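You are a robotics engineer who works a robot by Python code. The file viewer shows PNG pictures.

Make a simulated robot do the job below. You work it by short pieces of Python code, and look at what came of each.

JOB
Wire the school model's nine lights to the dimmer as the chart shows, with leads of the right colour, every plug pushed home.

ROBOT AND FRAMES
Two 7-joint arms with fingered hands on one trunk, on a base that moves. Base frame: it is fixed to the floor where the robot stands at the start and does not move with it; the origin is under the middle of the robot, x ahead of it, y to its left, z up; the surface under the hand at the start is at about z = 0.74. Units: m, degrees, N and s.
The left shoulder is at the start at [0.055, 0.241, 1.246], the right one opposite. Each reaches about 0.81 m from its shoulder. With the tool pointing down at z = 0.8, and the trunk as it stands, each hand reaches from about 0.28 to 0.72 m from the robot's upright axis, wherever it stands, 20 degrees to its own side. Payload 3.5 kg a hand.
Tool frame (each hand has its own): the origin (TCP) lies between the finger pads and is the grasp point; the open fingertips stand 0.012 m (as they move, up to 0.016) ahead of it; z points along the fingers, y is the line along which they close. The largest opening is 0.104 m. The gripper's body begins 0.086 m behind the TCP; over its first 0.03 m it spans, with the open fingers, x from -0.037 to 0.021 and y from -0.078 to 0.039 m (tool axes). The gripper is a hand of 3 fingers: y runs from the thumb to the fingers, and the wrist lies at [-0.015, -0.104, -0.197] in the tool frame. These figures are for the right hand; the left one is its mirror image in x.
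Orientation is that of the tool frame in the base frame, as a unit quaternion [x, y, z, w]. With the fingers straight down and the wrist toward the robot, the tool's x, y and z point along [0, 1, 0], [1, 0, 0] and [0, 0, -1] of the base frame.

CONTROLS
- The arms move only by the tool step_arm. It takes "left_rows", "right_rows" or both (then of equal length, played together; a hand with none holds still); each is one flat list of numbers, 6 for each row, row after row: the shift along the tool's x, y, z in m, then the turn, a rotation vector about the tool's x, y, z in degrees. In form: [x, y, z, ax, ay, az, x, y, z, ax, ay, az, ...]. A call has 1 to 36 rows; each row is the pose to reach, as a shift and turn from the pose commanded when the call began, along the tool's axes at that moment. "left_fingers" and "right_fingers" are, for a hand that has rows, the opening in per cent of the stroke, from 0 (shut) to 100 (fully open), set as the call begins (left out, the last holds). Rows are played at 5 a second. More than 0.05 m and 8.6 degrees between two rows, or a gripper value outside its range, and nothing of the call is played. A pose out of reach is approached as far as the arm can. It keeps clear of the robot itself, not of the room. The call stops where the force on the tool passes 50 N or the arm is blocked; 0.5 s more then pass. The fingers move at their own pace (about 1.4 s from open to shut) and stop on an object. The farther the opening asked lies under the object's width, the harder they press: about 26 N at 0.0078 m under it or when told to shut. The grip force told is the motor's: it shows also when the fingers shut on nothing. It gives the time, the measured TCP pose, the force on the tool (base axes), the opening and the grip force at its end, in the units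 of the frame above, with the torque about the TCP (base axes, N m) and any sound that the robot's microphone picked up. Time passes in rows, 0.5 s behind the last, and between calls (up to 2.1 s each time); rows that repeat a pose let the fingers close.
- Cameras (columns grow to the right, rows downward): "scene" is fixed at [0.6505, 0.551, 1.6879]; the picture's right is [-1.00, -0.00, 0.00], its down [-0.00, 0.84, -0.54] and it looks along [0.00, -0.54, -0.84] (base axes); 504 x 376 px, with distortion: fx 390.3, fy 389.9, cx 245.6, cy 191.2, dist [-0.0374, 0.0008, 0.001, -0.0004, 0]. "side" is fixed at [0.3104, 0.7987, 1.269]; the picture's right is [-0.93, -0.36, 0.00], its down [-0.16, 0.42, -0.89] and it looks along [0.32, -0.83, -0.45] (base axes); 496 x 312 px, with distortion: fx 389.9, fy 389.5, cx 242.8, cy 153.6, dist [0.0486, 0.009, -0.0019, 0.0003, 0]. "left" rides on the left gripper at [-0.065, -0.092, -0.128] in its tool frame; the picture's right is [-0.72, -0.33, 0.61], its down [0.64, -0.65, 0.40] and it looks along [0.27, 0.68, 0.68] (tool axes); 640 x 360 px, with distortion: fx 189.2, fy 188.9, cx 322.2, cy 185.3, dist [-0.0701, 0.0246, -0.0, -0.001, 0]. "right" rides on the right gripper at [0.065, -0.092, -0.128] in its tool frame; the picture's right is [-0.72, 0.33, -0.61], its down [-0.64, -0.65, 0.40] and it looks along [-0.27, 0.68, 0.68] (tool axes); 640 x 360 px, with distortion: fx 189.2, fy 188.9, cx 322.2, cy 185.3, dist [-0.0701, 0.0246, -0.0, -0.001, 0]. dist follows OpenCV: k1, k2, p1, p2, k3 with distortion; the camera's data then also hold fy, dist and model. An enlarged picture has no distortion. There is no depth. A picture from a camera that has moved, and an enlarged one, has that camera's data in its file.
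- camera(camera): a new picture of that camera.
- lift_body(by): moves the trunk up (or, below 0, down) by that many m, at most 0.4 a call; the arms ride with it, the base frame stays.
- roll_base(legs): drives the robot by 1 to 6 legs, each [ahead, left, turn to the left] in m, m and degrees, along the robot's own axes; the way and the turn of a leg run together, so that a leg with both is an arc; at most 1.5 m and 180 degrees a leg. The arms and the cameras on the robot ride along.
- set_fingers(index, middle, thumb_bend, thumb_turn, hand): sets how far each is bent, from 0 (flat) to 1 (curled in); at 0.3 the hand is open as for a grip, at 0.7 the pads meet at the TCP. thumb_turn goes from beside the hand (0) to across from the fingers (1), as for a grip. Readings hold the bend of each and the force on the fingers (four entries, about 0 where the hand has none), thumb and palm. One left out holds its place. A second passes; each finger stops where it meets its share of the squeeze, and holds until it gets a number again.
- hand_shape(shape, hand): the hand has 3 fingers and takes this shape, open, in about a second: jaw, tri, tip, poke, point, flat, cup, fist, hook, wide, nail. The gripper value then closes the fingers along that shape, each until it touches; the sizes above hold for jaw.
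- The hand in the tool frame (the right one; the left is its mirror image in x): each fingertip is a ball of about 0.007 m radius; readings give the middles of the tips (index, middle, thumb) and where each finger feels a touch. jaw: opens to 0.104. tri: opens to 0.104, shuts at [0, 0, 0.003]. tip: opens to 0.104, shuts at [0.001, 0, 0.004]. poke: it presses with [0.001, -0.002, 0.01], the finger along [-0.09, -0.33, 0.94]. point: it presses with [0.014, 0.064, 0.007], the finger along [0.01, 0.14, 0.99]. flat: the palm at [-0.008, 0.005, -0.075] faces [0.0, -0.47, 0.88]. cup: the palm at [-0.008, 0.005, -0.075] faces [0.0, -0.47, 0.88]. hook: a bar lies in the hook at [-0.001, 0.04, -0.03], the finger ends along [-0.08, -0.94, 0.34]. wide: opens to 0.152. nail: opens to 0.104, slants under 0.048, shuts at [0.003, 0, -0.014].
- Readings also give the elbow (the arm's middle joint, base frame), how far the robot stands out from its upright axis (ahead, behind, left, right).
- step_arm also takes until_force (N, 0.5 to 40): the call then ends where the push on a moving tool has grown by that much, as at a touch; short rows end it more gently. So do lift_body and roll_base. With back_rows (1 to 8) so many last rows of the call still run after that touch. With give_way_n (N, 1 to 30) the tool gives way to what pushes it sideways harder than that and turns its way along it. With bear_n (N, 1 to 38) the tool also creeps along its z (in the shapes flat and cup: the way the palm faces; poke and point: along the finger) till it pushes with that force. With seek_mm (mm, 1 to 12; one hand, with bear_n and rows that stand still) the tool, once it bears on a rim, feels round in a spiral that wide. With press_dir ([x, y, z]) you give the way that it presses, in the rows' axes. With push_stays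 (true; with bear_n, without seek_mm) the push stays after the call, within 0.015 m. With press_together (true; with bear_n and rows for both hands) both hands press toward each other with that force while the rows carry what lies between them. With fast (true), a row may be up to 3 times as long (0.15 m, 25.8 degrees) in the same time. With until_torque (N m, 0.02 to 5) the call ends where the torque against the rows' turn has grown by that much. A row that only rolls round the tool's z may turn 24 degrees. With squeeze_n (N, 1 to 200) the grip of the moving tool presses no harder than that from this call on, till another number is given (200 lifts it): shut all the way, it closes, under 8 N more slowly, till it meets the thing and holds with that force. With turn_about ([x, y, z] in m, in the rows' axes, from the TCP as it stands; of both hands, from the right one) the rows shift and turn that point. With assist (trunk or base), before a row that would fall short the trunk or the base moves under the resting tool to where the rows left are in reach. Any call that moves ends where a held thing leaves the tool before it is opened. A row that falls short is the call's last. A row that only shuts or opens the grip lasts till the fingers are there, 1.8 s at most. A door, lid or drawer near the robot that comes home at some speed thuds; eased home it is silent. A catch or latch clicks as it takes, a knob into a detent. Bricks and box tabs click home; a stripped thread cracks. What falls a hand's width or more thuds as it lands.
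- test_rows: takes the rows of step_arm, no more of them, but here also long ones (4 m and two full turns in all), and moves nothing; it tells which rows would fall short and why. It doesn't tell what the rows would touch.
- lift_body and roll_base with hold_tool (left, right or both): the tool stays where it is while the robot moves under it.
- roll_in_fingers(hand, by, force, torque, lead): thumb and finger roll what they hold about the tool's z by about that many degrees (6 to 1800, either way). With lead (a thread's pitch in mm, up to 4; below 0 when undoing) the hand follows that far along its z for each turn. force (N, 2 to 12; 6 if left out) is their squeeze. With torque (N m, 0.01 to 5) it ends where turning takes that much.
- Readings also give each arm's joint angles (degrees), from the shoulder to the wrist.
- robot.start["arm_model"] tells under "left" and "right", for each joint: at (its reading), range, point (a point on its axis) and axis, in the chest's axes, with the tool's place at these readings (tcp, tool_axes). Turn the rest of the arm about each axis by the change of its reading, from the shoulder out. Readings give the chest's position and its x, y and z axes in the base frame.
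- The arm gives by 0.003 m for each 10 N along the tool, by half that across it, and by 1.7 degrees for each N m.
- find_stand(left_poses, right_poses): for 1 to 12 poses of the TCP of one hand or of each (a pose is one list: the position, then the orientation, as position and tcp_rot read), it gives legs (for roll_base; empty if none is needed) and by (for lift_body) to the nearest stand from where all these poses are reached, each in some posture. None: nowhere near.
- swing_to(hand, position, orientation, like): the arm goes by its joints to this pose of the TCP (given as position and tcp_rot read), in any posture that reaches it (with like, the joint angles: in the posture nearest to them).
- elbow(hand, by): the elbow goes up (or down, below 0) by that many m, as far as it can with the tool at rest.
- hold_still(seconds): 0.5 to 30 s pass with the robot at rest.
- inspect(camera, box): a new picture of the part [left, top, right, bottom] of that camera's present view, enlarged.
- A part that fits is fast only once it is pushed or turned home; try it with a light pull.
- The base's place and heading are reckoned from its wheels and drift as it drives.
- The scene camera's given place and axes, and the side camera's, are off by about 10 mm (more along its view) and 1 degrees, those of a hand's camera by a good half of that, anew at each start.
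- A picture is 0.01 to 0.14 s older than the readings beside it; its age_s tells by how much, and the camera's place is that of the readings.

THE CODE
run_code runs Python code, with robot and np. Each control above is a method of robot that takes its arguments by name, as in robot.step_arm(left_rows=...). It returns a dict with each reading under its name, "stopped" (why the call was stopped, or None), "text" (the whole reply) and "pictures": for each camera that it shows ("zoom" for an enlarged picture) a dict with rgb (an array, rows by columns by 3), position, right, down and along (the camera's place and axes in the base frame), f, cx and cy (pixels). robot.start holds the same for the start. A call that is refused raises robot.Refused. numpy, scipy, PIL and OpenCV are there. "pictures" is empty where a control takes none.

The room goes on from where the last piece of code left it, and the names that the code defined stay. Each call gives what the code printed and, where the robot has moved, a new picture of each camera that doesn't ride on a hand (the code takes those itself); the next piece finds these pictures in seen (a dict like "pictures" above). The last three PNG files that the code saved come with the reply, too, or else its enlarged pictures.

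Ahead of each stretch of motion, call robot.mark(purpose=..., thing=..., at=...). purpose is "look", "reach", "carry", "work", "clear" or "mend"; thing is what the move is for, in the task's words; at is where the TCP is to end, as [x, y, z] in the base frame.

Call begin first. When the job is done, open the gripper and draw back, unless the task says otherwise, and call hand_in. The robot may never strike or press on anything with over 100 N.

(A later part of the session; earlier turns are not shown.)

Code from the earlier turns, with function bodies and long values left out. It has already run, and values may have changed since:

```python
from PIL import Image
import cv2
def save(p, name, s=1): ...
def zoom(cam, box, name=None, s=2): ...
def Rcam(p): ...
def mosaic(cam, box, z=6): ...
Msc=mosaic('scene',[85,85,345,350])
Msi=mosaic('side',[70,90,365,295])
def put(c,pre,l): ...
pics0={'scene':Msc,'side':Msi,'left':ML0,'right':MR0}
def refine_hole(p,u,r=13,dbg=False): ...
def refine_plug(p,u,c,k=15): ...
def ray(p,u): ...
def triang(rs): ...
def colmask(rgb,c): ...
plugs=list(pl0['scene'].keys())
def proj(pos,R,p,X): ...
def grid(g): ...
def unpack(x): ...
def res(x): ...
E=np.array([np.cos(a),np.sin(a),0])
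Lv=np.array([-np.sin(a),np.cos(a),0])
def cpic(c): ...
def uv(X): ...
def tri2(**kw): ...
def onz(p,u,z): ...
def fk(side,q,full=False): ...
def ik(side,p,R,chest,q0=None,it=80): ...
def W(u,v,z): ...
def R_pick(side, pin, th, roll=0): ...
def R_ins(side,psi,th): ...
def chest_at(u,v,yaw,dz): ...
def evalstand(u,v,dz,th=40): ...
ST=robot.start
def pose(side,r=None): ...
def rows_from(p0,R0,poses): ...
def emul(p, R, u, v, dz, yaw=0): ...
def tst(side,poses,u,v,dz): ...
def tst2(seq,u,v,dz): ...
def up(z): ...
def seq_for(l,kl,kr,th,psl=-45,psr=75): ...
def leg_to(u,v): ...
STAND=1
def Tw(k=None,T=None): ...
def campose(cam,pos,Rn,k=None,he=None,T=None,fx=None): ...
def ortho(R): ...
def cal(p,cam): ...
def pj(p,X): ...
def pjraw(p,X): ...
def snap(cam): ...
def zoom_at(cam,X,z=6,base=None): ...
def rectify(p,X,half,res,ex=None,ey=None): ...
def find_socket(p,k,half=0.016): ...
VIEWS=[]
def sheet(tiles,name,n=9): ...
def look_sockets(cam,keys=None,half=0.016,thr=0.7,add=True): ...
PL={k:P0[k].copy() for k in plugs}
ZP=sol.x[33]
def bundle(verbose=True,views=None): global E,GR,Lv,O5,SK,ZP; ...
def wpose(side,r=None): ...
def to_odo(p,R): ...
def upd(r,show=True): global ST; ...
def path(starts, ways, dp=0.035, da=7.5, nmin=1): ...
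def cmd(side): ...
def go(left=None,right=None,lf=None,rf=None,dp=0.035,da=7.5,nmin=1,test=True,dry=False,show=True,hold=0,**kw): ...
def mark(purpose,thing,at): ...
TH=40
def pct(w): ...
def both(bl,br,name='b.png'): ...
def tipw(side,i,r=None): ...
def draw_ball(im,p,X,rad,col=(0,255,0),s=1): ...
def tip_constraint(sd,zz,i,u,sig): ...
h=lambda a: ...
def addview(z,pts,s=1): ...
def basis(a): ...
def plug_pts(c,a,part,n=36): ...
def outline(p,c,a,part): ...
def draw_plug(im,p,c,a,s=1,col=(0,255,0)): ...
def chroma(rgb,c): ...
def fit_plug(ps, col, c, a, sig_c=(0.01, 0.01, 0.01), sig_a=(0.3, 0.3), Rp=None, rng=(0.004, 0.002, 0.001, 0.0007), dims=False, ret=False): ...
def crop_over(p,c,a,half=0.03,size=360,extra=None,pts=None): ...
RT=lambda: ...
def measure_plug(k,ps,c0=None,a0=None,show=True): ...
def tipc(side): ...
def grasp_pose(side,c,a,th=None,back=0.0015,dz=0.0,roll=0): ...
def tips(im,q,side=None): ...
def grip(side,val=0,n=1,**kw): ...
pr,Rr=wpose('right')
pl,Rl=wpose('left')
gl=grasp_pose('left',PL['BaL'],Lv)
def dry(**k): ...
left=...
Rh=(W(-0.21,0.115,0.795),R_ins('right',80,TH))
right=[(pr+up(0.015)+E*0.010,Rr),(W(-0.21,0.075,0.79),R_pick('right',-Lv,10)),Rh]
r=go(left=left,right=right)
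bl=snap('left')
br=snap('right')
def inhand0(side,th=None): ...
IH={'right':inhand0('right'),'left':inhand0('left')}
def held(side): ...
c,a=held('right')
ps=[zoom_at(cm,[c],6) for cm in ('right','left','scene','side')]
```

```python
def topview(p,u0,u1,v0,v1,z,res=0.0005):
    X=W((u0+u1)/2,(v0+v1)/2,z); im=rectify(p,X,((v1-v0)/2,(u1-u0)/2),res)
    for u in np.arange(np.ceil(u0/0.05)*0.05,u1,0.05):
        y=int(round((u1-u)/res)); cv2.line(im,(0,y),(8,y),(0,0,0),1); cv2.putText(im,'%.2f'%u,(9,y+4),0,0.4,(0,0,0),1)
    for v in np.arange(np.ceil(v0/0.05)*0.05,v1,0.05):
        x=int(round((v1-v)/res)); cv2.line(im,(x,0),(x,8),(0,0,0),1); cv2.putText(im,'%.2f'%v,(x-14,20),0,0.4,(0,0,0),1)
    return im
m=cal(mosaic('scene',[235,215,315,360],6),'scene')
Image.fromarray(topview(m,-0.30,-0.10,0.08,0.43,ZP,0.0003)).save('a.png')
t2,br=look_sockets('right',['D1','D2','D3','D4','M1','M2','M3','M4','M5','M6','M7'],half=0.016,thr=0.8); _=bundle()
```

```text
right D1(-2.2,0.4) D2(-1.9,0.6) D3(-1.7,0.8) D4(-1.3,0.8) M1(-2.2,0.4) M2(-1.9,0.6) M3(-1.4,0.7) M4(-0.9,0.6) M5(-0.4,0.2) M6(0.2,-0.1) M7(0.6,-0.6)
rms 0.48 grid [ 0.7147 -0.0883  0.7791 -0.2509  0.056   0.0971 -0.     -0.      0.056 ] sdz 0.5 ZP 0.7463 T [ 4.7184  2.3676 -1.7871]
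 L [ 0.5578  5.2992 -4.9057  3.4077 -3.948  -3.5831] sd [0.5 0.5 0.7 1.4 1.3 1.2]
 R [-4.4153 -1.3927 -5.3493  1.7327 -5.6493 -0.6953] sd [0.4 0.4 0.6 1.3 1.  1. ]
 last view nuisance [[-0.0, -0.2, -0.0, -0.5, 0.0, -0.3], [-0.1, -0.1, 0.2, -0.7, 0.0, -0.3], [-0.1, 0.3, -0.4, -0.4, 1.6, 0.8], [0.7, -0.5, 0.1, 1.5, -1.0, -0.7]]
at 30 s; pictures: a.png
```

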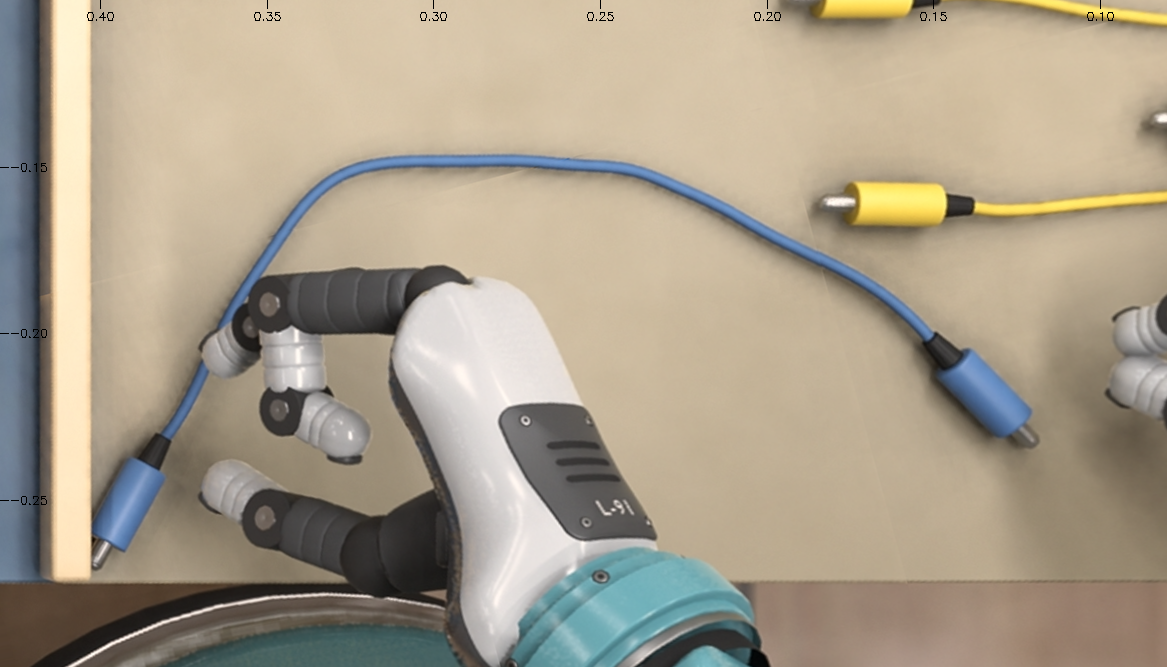

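```python
def dirv(u,v): d=E*u+Lv*v; return d/np.linalg.norm(d)
m=cal(m,'scene')
PL['BaR']=W(-0.218,0.134,ZP); PL['BaL']=W(-0.251,0.391,ZP)
VIEWS_FIX=True
PL0={k:PL[k].copy() for k in plugs}
# plugs that have moved drop out of the calibration
def forget(*ks):
    for V in VIEWS:
        for k in ks: V['obs'].pop(k,None)
forget('BaR','BaL')
cR,aR,tl=measure_plug('BaR',[m,zoom_at('right',PL['BaR'],6)],None,dirv(-0.68,-0.73))
cL,aL,tl2=measure_plug('BaL',[m,zoom_at('left',PL['BaL'],6)],None,dirv(-0.88,0.47)); sheet(tl+tl2,'a.png',4)
print(RT().T@aR,RT().T@aL)
mark('mend','blue lead for GYM',cR)
r=upd(robot.hand_shape(shape='nail',hand='right')); print(r['right_fingertips'],r['right_bend'])
g=grasp_pose('right',cR,aR)
print(dry(right=[(g[0]+up(0.04),g[1]),g]))
print(dry(right=[(g[0]+up(0.04),g[1]),g],left=[(W(-0.16,0.41,0.84),R_pick('left',Lv,0))]*2))
```

```text
BaR uvz [-0.2192  0.1337  0.7467] d [-1.1823 -0.306   0.4567] yaw -2.9 [85, 95] 0.83 [0.13 0.07 0.24 0.35 0.56]
BaL uvz [-0.2494  0.3906  0.7454] d [ 1.557  -0.3555 -0.845 ] yaw -0.5 [78, 101] 0.73 [0.07 0.07 0.06 0.49 0.38]
[-0.7176 -0.6965  0.    ] [-0.8779  0.4788  0.    ]
t=30.6 stop=None
 left uvz=[-0.2261  0.3679  0.7909] F=[ 0.3 -0.   0.1] w=0.0237 g=0.1
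 right uvz=[-0.2084  0.1075  0.7933] F=[-0.7 -0.5  0.1] w=0.0945 g=0.0
[[-0.0002, 0.0548, 0.0037], [-0.0088, -0.004, -0.0469], [-0.0004, -0.0537, 0.0026]] [0.33, 0.93, 0.34, 0.98]
13 rows: every row is in reach
13 rows: every row is in reach
at 32 s; pictures: scene, side, a.png
```

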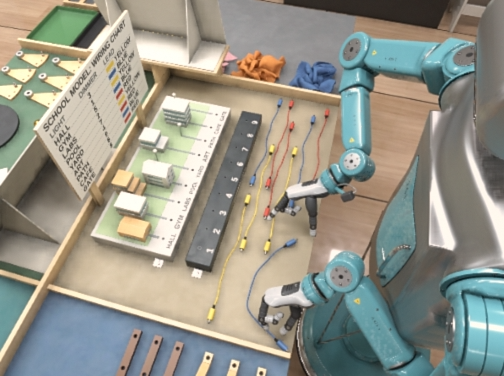

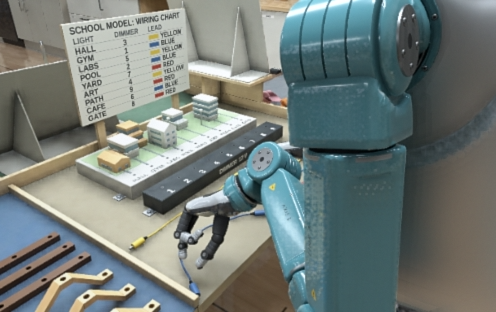

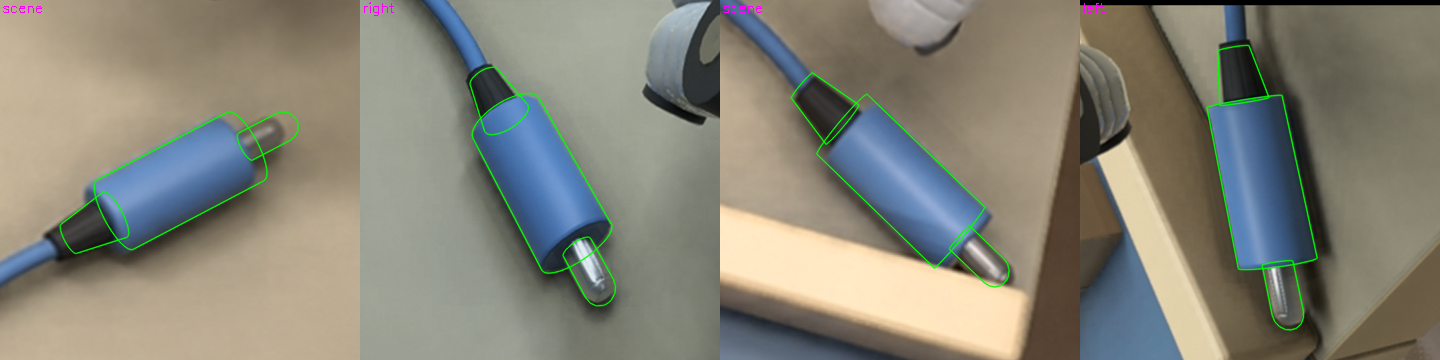

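```python
mark('mend','blue lead for GYM',g[0]+up(0.035))
r=go(right=[(g[0]+up(0.035),g[1])],left=[(W(-0.17,0.41,0.83),R_pick('left',Lv,10))],rf=pct(0.023))
print(r['right_fingertips'],r['right_bend'],r['right_joint angles'])
X=(tipw('right',0)+tipw('right',2))/2
ps=[zoom_at(cm,[X],6) for cm in ('right','left','scene','side')]
sheet([crop_over(q,X,None,size=600,half=0.045,extra=lambda im,q:tips(im,q,'right')) for q in ps],'a.png',2)
```

```text
t=35.9 stop=None
 left uvz=[-0.1693  0.4106  0.8285] F=[ 0.2 -0.7 -0.8] w=0.0237 g=0.0
 right uvz=[-0.2171  0.1347  0.7852] F=[-0.3 -0.5  0. ] w=0.0235 g=0.1
  >> left joints allow a turn about the tool's z of: [230.0, -10.0]
  >> right joints allow a turn about the tool's z of: [10.0, -190.0]
[[0.0024, 0.0197, -0.0139], [-0.0088, -0.004, -0.0469], [0.0016, -0.0191, -0.0151]] [0.72, 0.93, 0.5, 1.0] [75.9, -16.6, -118.1, 67.6, 76.1, -115.7, 124.7]
at 36 s; pictures: scene, side, a.png
```

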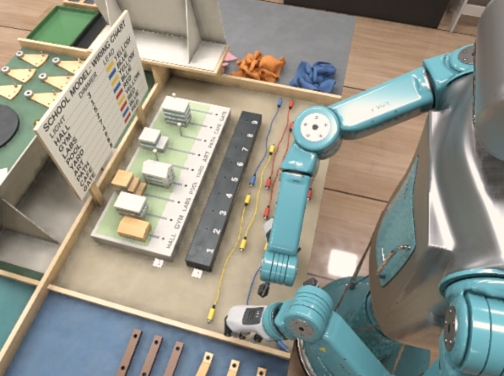

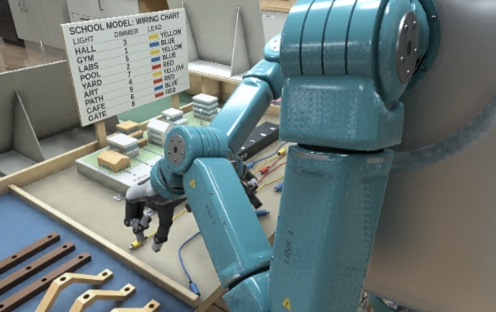

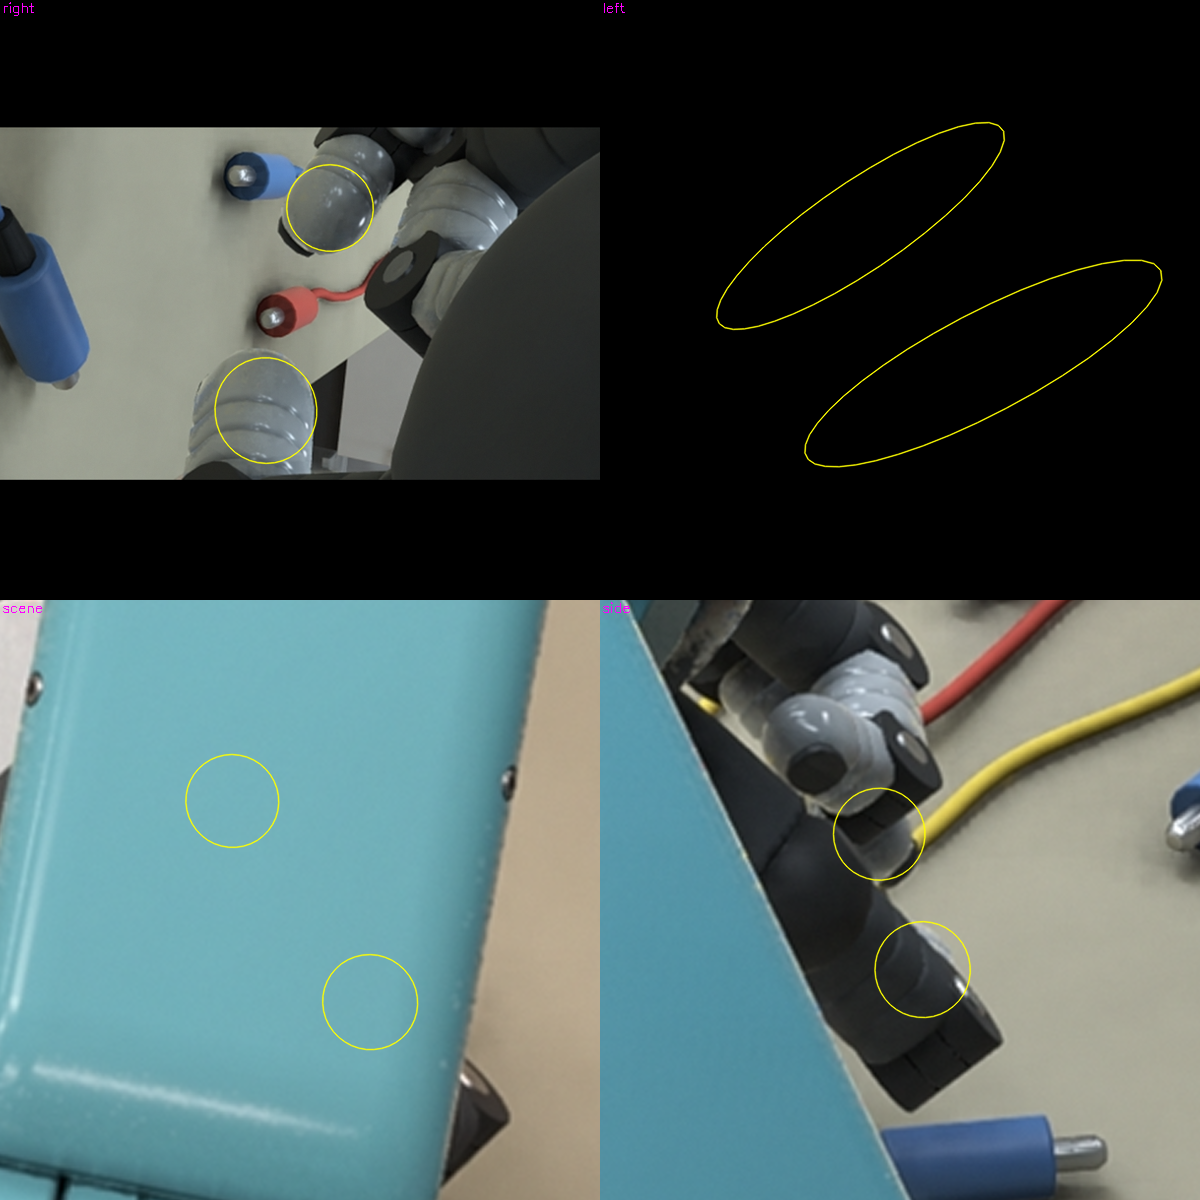

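```python
br=snap('right'); zz=zoom_at('right',[X],2.5,br); save(zz,'b.png',1.5)
TIPC=np.array([0.0022,0.0,-0.0143])
z=zoom_at('right',[cR],6,br)
cR,aR,tl=measure_plug('BaR',[z,m],cR,aR); sheet(tl,'a.png',2)
c_own,a_own,_=measure_plug('BaR',[z],np.r_[cR[:2],ZP],aR)
cR[2]=ZP
g=grasp_pose('right',cR,aR)
print(uv(g[0]),dry(right=[(g[0]+up(0.012),g[1]),g]))
```

```text
BaR uvz [-0.2196  0.1326  0.7454] d [-1.5636 -1.4356 -0.855 ] yaw 0.8 [84, 81] 0.63 [0.12 0.23 0.13 0.49 0.44]
BaR uvz [-0.2196  0.133   0.7457] d [-1.5921 -0.9814 -0.5676] yaw 0.9 [84] 0.40 [0.19 0.74 0.4  0.55 0.46]
[-0.2262  0.1259  0.7367] 2 rows: every row is in reach
at 36 s; pictures: scene, side, b.png, a.png
```

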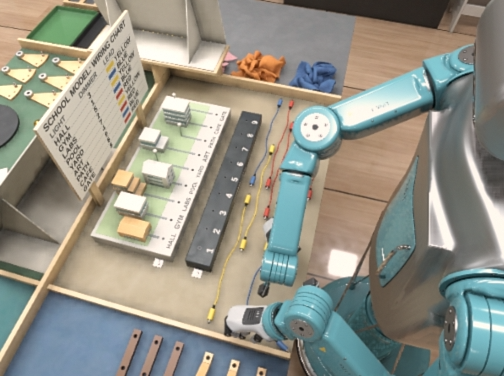

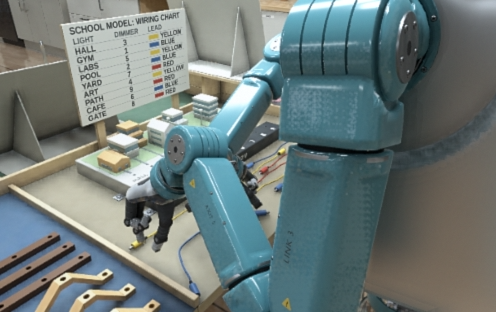

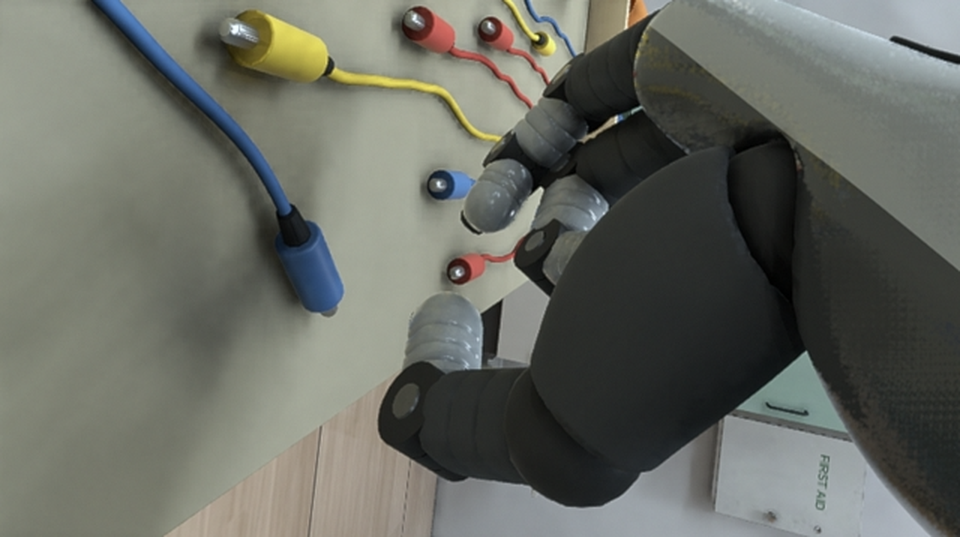

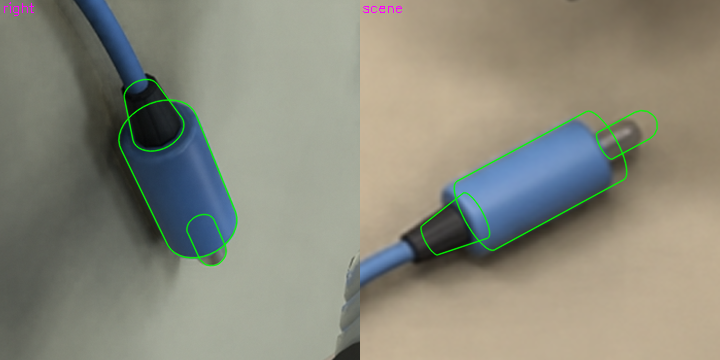

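```python
g=grasp_pose('right',np.r_[c_own[:2],ZP],a_own,back=0.001)
mark('mend','blue lead for GYM',g[0])
r=go(right=[(g[0]+up(0.02),g[1]),(g[0]+up(0.009),g[1])],dp=0.015,show=False)
err=wpose('right')[0]-(g[0]+up(0.009)); print(err@RT()*1e3)
r=go(right=[(g[0]-up(0.002),g[1])],dp=0.002,until_force=2.0,test=False)
print('tips z',tipw('right',0)[2],tipw('right',2)[2],r['right_fingertips'],r['right_finger forces'],(wpose('right')[0]-g[0])@RT()*1e3)
z=zoom_at('right',[cR],6); c2,a2,tl=measure_plug('BaR',[z],cR,aR)
zi=zoom_at('side',[cR],6)
sheet([crop_over(q,c2,a2,size=600,extra=lambda im,q:tips(im,q,'right')) for q in (z,zi)],'a.png',2)
```

```text
[-0.8212 -0.4553  1.988 ]
t=38.7 stop=stopped in row 6 (right hand): the force on the tool changed by as much as was asked; the commanded pose now lies on the row's line, as far along as the tool got
 left uvz=[-0.1696  0.4107  0.828 ] F=[1.1 0.4 0.1] w=0.0237 g=0.1
 right uvz=[-0.2255  0.1254  0.7391] F=[ 1.2 -0.9  1.8] w=0.0226 g=0.1
  >> right_touch: [[0.006, 0.0147, -0.0055], -, -]
  >> right joints allow a turn about the tool's z of: [10.0, -180.0]
  >> stopped in row 6 (right hand): the force on the tool changed by as much as was asked; the commanded pose now lies on the row's line, as far along as the tool got
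tips z 0.748200875913577 0.749646181332917 [[0.0024, 0.0197, -0.0139], [-0.0088, -0.004, -0.0469], [0.0016, -0.0191, -0.0151]] [1.6, 0.0, 0.1, 0.1, 0.4, 0.0] [ 0.9496 -0.5208  2.388 ]
BaR uvz [-0.2203  0.1323  0.7468] d [-2.2757 -1.7015  0.5796] yaw 0.8 [58] 0.28 [0.15 0.94 0.27 0.93 0.41]
at 39 s; pictures: scene, side, a.png
```

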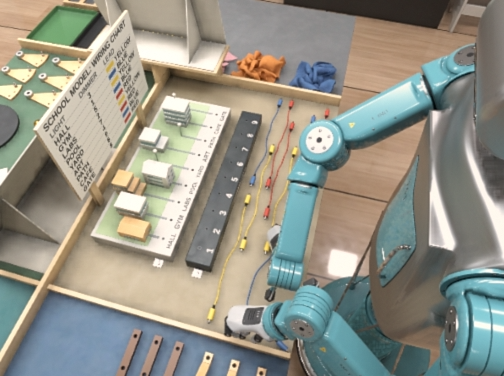

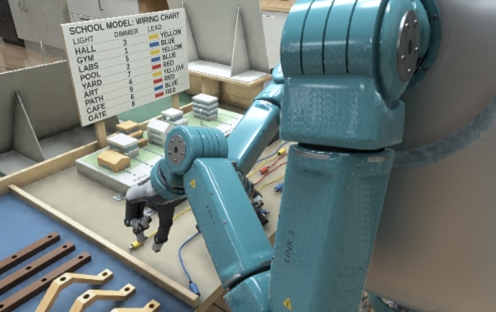

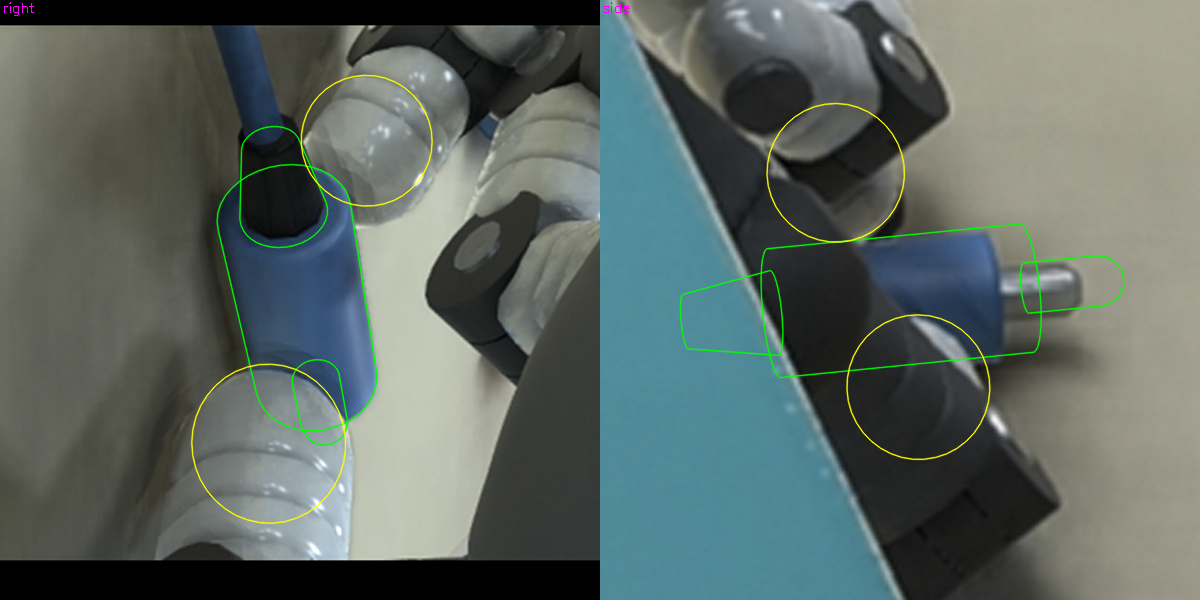

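```python
br=snap('right'); bl=snap('left')
tl=[]
for k in ('YcL','YaL'):
    ps=[zoom_at(cm,[PL[k]],6) for cm in (('right','scene','side') if k=='YcL' else ('left','scene','side'))]
    c,a,t=measure_plug(k,[cal(Msc,'scene'),cal(Msi,'side')])
    tl+=[crop_over(p,c,a) for p in ps]
sheet(tl,'a.png',3)
for p in (zi,z): print({k:p[k] for k in ('f','cx','cy','age_s')},p['npos'])
p_,R_=pose('right'); print(R_.T@(z['npos']-p_), R_.T@z['nR'])
print(robot.camera(camera='right')['text'])
```

```text
YcL uvz [-0.161   0.1612  0.7459] d [ 0.007  -0.3307 -0.3262] yaw -0.8 [105, 75] 0.75 [0.08 0.16 0.16 0.45 0.49]
YaL uvz [-0.0743  0.3652  0.7455] d [ 0.3098 -0.4673 -0.7123] yaw 0.3 [112, 74] 0.76 [0.08 0.12 0.13 0.47 0.49]
{'f': 2332.5, 'cx': 136.4, 'cy': -199.5, 'age_s': 0.053} [0.3104 0.7987 1.269 ]
{'f': 1108.6, 'cx': 260.7, 'cy': -15.9, 'age_s': 0.034} [0.587  0.237  0.7962]
[ 0.0653 -0.0939 -0.1292] [[-0.7197 -0.6407 -0.2676]
 [ 0.325  -0.6515  0.6855]
 [-0.6136  0.4064  0.6771]]
taken
at 39 s; pictures: a.png
```

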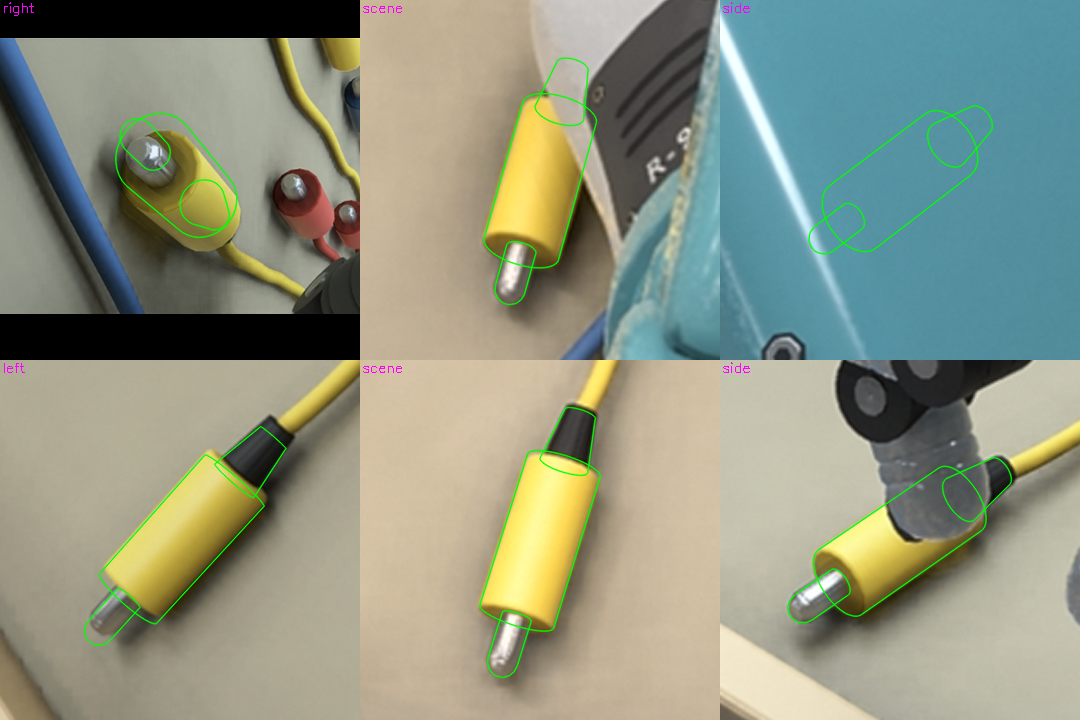

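```python
MOUNT={}
for sd in ('left','right'):
    p_,R_=pose(sd,robot.start); MOUNT[sd]=(R_.T@(np.array(pics0[sd]['position'])-p_),R_.T@ortho(Rcam(pics0[sd]))); print(MOUNT[sd][0],MOUNT[sd][1].T.ravel())
STATIC=[k for k in plugs if k[:2]!='Ba']
def look_plugs(cam,keys=None,add=True,b=None):
    b=b or snap(cam); H,Wd=b['rgb'].shape[:2]; obs={}; tiles=[]; out=[]
    for k in (keys or STATIC):
        u=pjraw(b,PL[k])[0]
        if not(20<u[0]<Wd-20 and 15<u[1]<H-15): continue
        if np.linalg.norm(PL[k]-b['position'])>0.42: continue
        z=zoom_at(cam,[PL[k]],6,b); a0=Lv*(1 if k[2]=='L' else -1)
        try: c,a,info=fit_plug([z],k[0],PL[k],a0,sig_c=(0.004,0.004,0.004),sig_a=(0.02,0.01),Rp=RT())
        except Exception as e: continue
        good=info['n'][0]>=55 and info['rms']<0.8
        im=crop_over(z,c,a,size=200,half=0.025); cv2.putText(im,'%s %d %.2f %s'%(k,info['n'][0],info['rms'],'ok' if good else 'X'),(2,28),0,0.45,(255,0,0),1); tiles.append(im)
        if good:
            u=pj(z,c)[0]; obs[k]=np.array([(u[0]-z['cx'])/z['f'],(u[1]-z['cy'])/z['f']]); d=(c-PL[k])@RT()*1e3; out.append('%s(%.1f,%.1f,%.1f)'%(k,*d))
    if add and obs:
        if VIEWS[-1]['cam']==cam and np.allclose(VIEWS[-1]['npos'],b['npos'],atol=1e-5): VIEWS[-1]['obs'].update(obs)
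        else: VIEWS.append(dict(cam=cam,npos=b['npos'],nR=b['nR'],stand=STAND,obs=obs,f=b['f']*6))
    print(cam,' '.join(out)); return tiles
t1,bl=look_sockets('left',half=0.02,thr=0.8); p1=look_plugs('left'); p2=look_plugs('right')
sheet(p1+p2,'a.png',7)
```

```text
[-0.0661 -0.0934 -0.1275] [-0.7198 -0.3264  0.6127  0.6408 -0.6519  0.4055  0.2671  0.6844  0.6784]
[ 0.0662 -0.0906 -0.1281] [-0.719   0.3268 -0.6134 -0.6407 -0.6538  0.4026 -0.2695  0.6824  0.6795]
left 
left YaL(2.2,-1.4,-2.1)
right YbL(-2.5,-0.3,0.7) YcL(-2.6,-0.3,0.8) RaL(-1.8,-2.4,0.3) RbL(-1.3,-2.7,0.2) BbL(-2.3,1.6,1.1)
at 39 s; pictures: a.png
```

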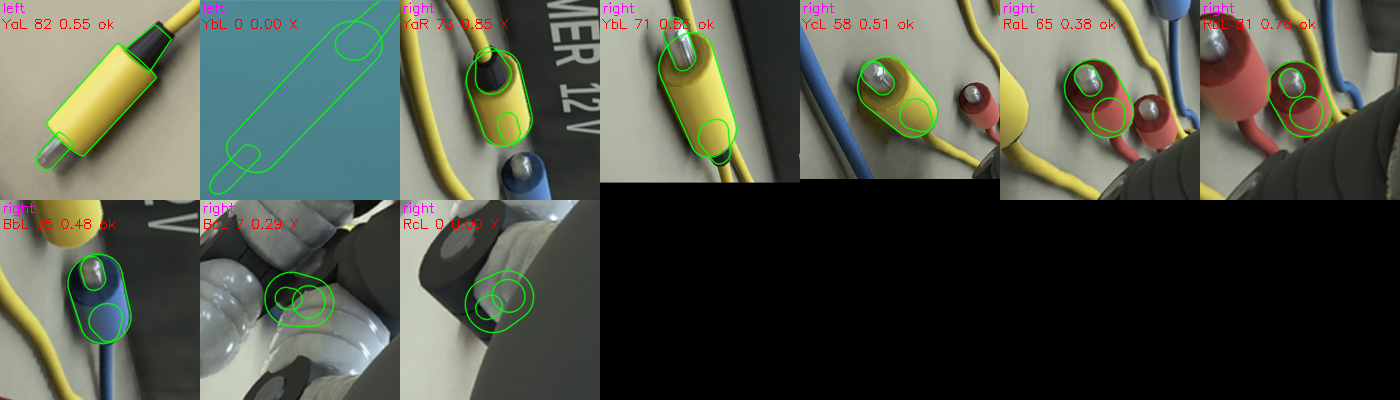

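```python
def cmp(r):
    for sd in ('left','right'):
        b=robot.camera(camera=sd)['pictures'][sd]; p_,R_=pose(sd,r)
        Rm=np.array([[-0.72,-0.33,0.61],[0.64,-0.65,0.40],[0.27,0.68,0.68]]).T
        P,T=fk(sd,r[sd+'_joint angles']); cR_=np.array(r['chest axes']).T; Pj=np.array(r['chest position'])+cR_@P
        print(sd,p_,b['position'],'mount',R_.T@(b['position']-p_)*1e3,(R_.T@ortho(Rcam(b)))[:,2],'fk-read',(Pj-p_)*1e3,r['robot x, y, heading'],r['chest position'])
cmp(ST)
r=upd(robot.hold_still(seconds=0.5)); cmp(r)
```

```text
left [0.6474 0.35   0.828 ] [0.5379 0.2868 0.943 ] mount [ -66.5448  -90.9129 -128.5151] [0.2693 0.6822 0.6798] fk-read [0.7171 0.5314 0.7905] [0.2212, 0.2181, -14.3] [0.2688, 0.2043, 1.198]
right [0.5229 0.0873 0.7391] [0.587  0.237  0.7962] mount [  65.266   -93.8953 -129.2414] [-0.2676  0.6855  0.6771] fk-read [-0.3289  1.0465 -0.1576] [0.2212, 0.2181, -14.3] [0.2688, 0.2043, 1.198]
t=39.2 stop=None
 left uvz=[-0.1695  0.4106  0.8281] F=[0.5 0.5 0.5] w=0.0237 g=0.1
 right uvz=[-0.2255  0.1254  0.7391] F=[1.2 0.1 2.2] w=0.0226 g=0.0
  >> left_mean force: [-0.18, 0.17, 0.3]
  >> right_mean force: [0.25, 0.08, 2.07]
  >> right_touch: [[0.0059, 0.0153, -0.0059], -, [0.0072, -0.0132, -0.0079]]
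left [0.6475 0.3499 0.8281] [0.538  0.2867 0.9431] mount [ -66.5448  -90.9129 -128.5151] [0.2694 0.6823 0.6796] fk-read [0.6171 0.5258 0.714 ] [0.2212, 0.2181, -14.3] [0.2688, 0.2042, 1.198]
right [0.5229 0.0873 0.7391] [0.587  0.2371 0.7962] mount [  65.3062  -93.9805 -129.275 ] [-0.2676  0.6858  0.6768] fk-read [-0.4763  1.3658 -0.1476] [0.2212, 0.2181, -14.3] [0.2688, 0.2042, 1.198]
at 39 s; pictures: scene, side
```

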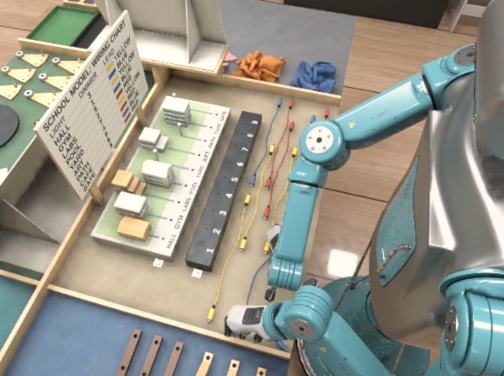

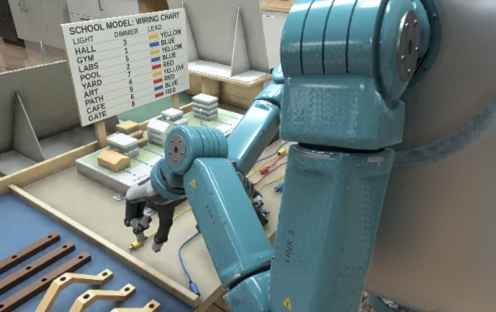

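```python
R_=pose('right')[1]; d=R_.T@(Tw()[0].T@(-aR*0.003))
mark('mend','blue lead for GYM',wpose('right')[0])
r=upd(robot.step_arm(right_rows=[float(x) for x in np.r_[d,0,0,0]]+[float(x) for x in np.r_[d,0,0,0]]*6,right_fingers=0,squeeze_n=6))
print(r['right_fingertips'],r['right_finger forces'],r['right_bend'])
z=zoom_at('right',[cR],6); zi=zoom_at('side',[cR],6)
sheet([crop_over(q,cR,None,size=600) for q in (z,zi)],'a.png',2)
```

```text
t=41.1 stop=None
 left uvz=[-0.1695  0.4106  0.8281] F=[-0.1  0.4 -0.5] w=0.0237 g=0.1
 right uvz=[-0.2248  0.1277  0.7388] F=[-0.8 -0.5  2.9] w=0.0085 g=6.4
  >> left_mean force: [0.06, -0.04, -0.18]
  >> right_mean force: [-0.25, -0.3, 2.53]
  >> right_touch: [[0.0027, 0.0053, -0.0097], -, [0.0015, -0.0078, -0.0119]]
  >> right joints allow a turn about the tool's z of: [10.0, -180.0]
[[0.0041, 0.0095, -0.0138], [-0.0092, -0.0042, -0.0558], [0.0027, -0.0127, -0.0157]] [6.2, 0.0, 0.0, 0.1, 4.9, 0.0] [0.74, 0.99, 0.5, 1.0]
at 41 s; pictures: scene, side, a.png
```

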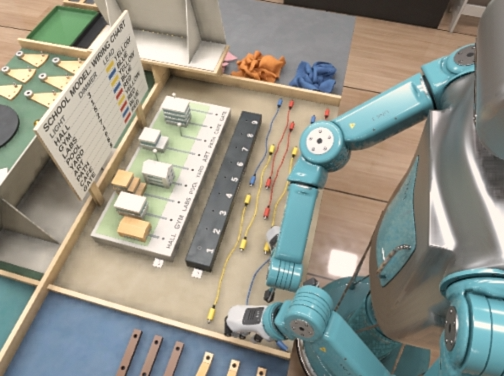

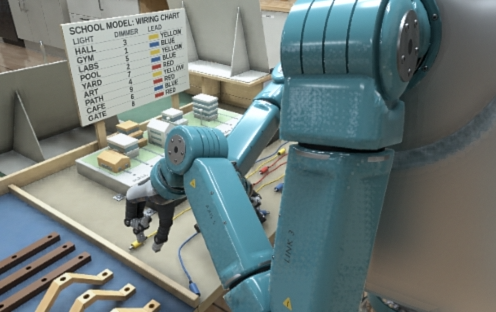

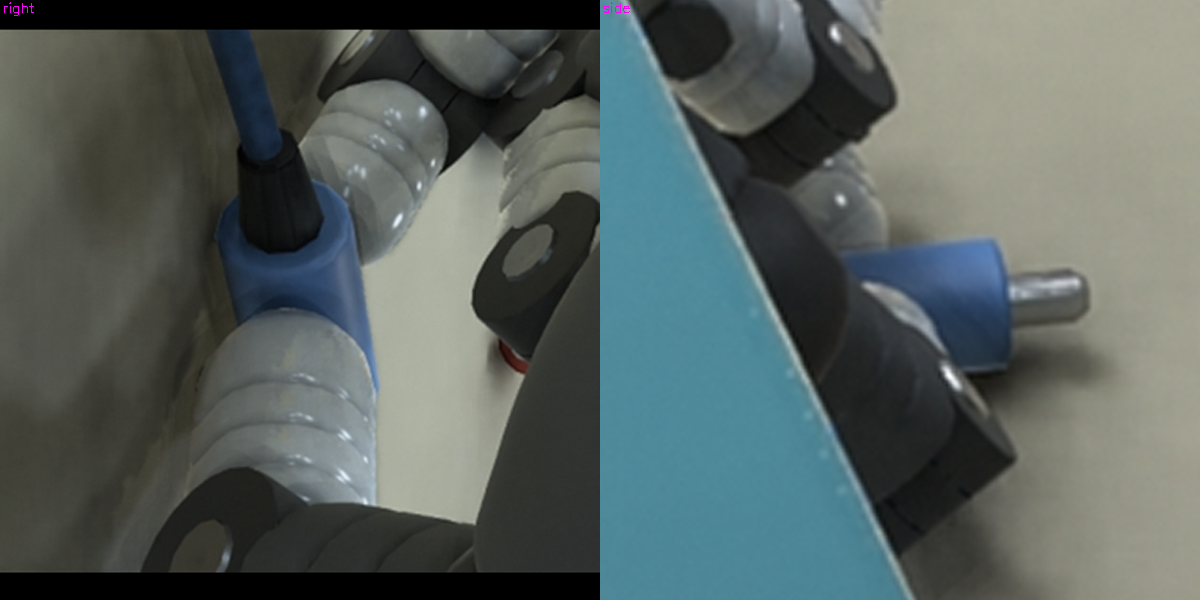

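```python
pr,Rr=wpose('right')
mark('mend','blue lead for GYM',pr+up(0.016))
r=go(right=[(pr+up(0.016),Rr)],dp=0.008)
ims=[]
def shot():
    X=wpose('right')[0]+wpose('right')[1]@TIPC
    return [crop_over(zoom_at(cm,[X],6),X,None,size=400,half=0.028) for cm in('right','side')]
print(r['right_fingertips'],r['right_finger forces'])
ims+=shot()
r=upd(robot.hold_still(seconds=2)); print(r['right_fingertips'],r['right_finger forces'])
ims+=shot()
sheet(ims,'a.png',4)
```

```text
t=42.1 stop=None
 left uvz=[-0.1694  0.4107  0.8282] F=[ 0.3 -0.   0.4] w=0.0237 g=0.0
 right uvz=[-0.2244  0.1288  0.7551] F=[ 1.2 -0.2 -0.5] w=0.0084 g=2.8
  >> right_touch: [[0.0025, 0.0045, -0.0117], -, [0.0036, -0.0067, -0.0126]]
  >> right joints allow a turn about the tool's z of: [10.0, -180.0]
[[0.0031, 0.0111, -0.0123], [-0.0087, -0.003, -0.055], [0.0027, -0.0127, -0.0157]] [2.7, 0.1, 0.1, 0.0, 3.0, 0.1]
t=44.1 stop=None
 left uvz=[-0.1694  0.4107  0.8281] F=[ 1.2  0.1 -0.5] w=0.0237 g=0.1
 right uvz=[-0.2244  0.1288  0.7551] F=[-0.5  0.2 -0.3] w=0.0084 g=3.2
  >> left_mean force: [-0.09, -0.36, 0.03]
  >> right_mean force: [0.0, 0.12, -0.27]
  >> right_touch: [[0.0033, 0.0056, -0.0119], -, [0.0027, -0.0073, -0.0136]]
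[[0.0031, 0.0111, -0.0123], [-0.0092, -0.0038, -0.0538], [0.0027, -0.0127, -0.0157]] [2.8, 0.0, 0.0, 0.2, 2.9, 0.1]
at 44 s; pictures: scene, side, a.png
```

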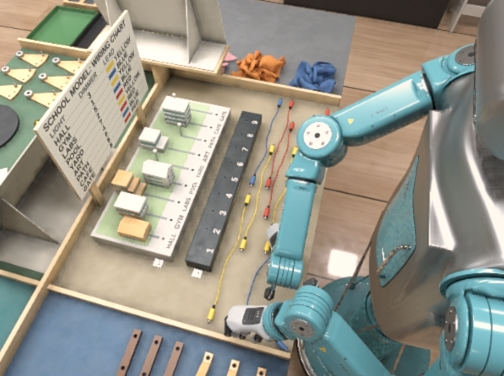

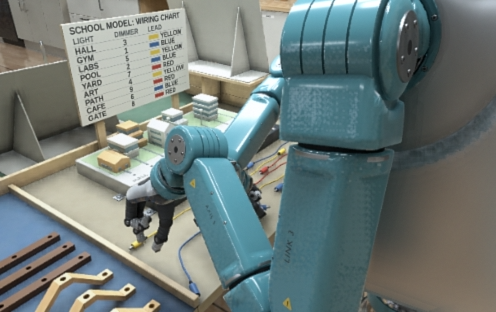

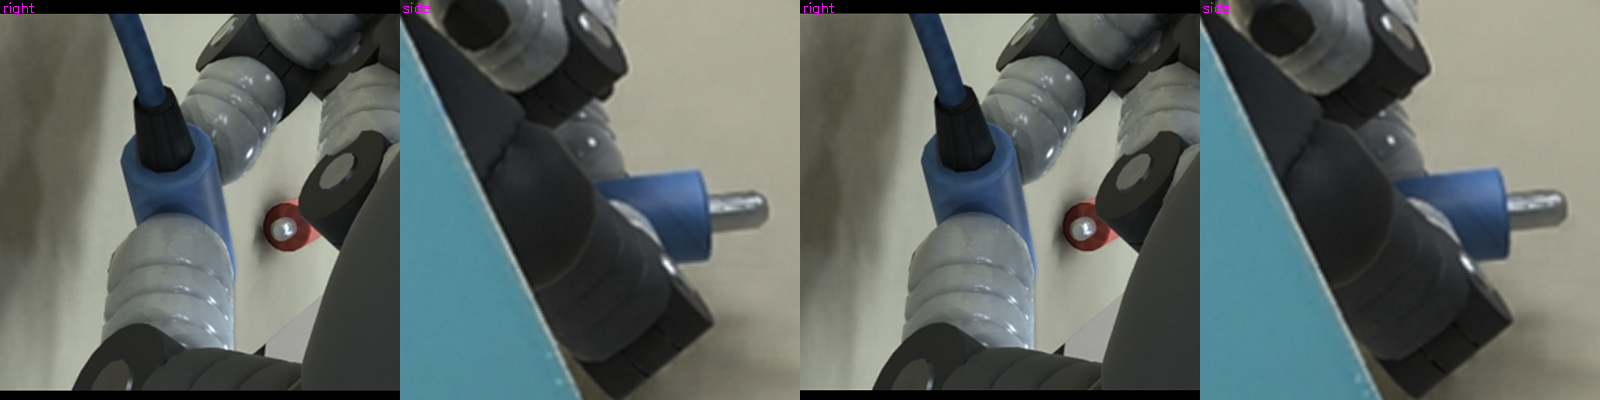

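```python
ims=shot()
r=grip('right',0,n=4,squeeze_n=12); print(r['right_fingertips'],r['right_finger forces'])
ims+=shot()
r=upd(robot.hold_still(seconds=2)); print(r['right_fingertips'],r['right_finger forces'])
ims+=shot()
sheet(ims[0::2]+ims[1::2],'a.png',3)
```

```text
t=44.9 stop=None
 left uvz=[-0.1694  0.4107  0.8281] F=[-0.2 -0.3  0.1] w=0.0237 g=0.1
 right uvz=[-0.2244  0.1288  0.7551] F=[-0.2 -0.5 -0.1] w=0.0073 g=5.7
  >> left_mean force: [0.06, 0.13, -0.07]
  >> right_mean force: [0.16, -0.33, 0.09]
  >> right_touch: [[0.0025, 0.0049, -0.0095], -, [0.0023, -0.0085, -0.0119]]
  >> right joints allow a turn about the tool's z of: [10.0, -180.0]
[[0.0034, 0.0095, -0.0134], [-0.0091, -0.0027, -0.0575], [0.0027, -0.0127, -0.0157]] [4.9, 0.0, 0.0, 0.0, 4.9, 0.0]
t=46.9 stop=None
 left uvz=[-0.1694  0.4107  0.8281] F=[-0.9 -0.2 -0.1] w=0.0237 g=0.1
 right uvz=[-0.2244  0.1288  0.7551] F=[-0.1  0.1 -0.4] w=0.0073 g=5.6
  >> left_mean force: [-0.21, -0.18, 0.07]
  >> right_mean force: [0.02, -0.23, -0.16]
  >> right_touch: [[0.0022, 0.0045, -0.0099], -, [0.002, -0.0075, -0.012]]
[[0.0034, 0.0095, -0.0134], [-0.0091, -0.0034, -0.0576], [0.0027, -0.0127, -0.0157]] [4.9, 0.0, 0.0, 0.0, 5.0, 0.1]
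at 47 s; pictures: scene, side, a.png
```

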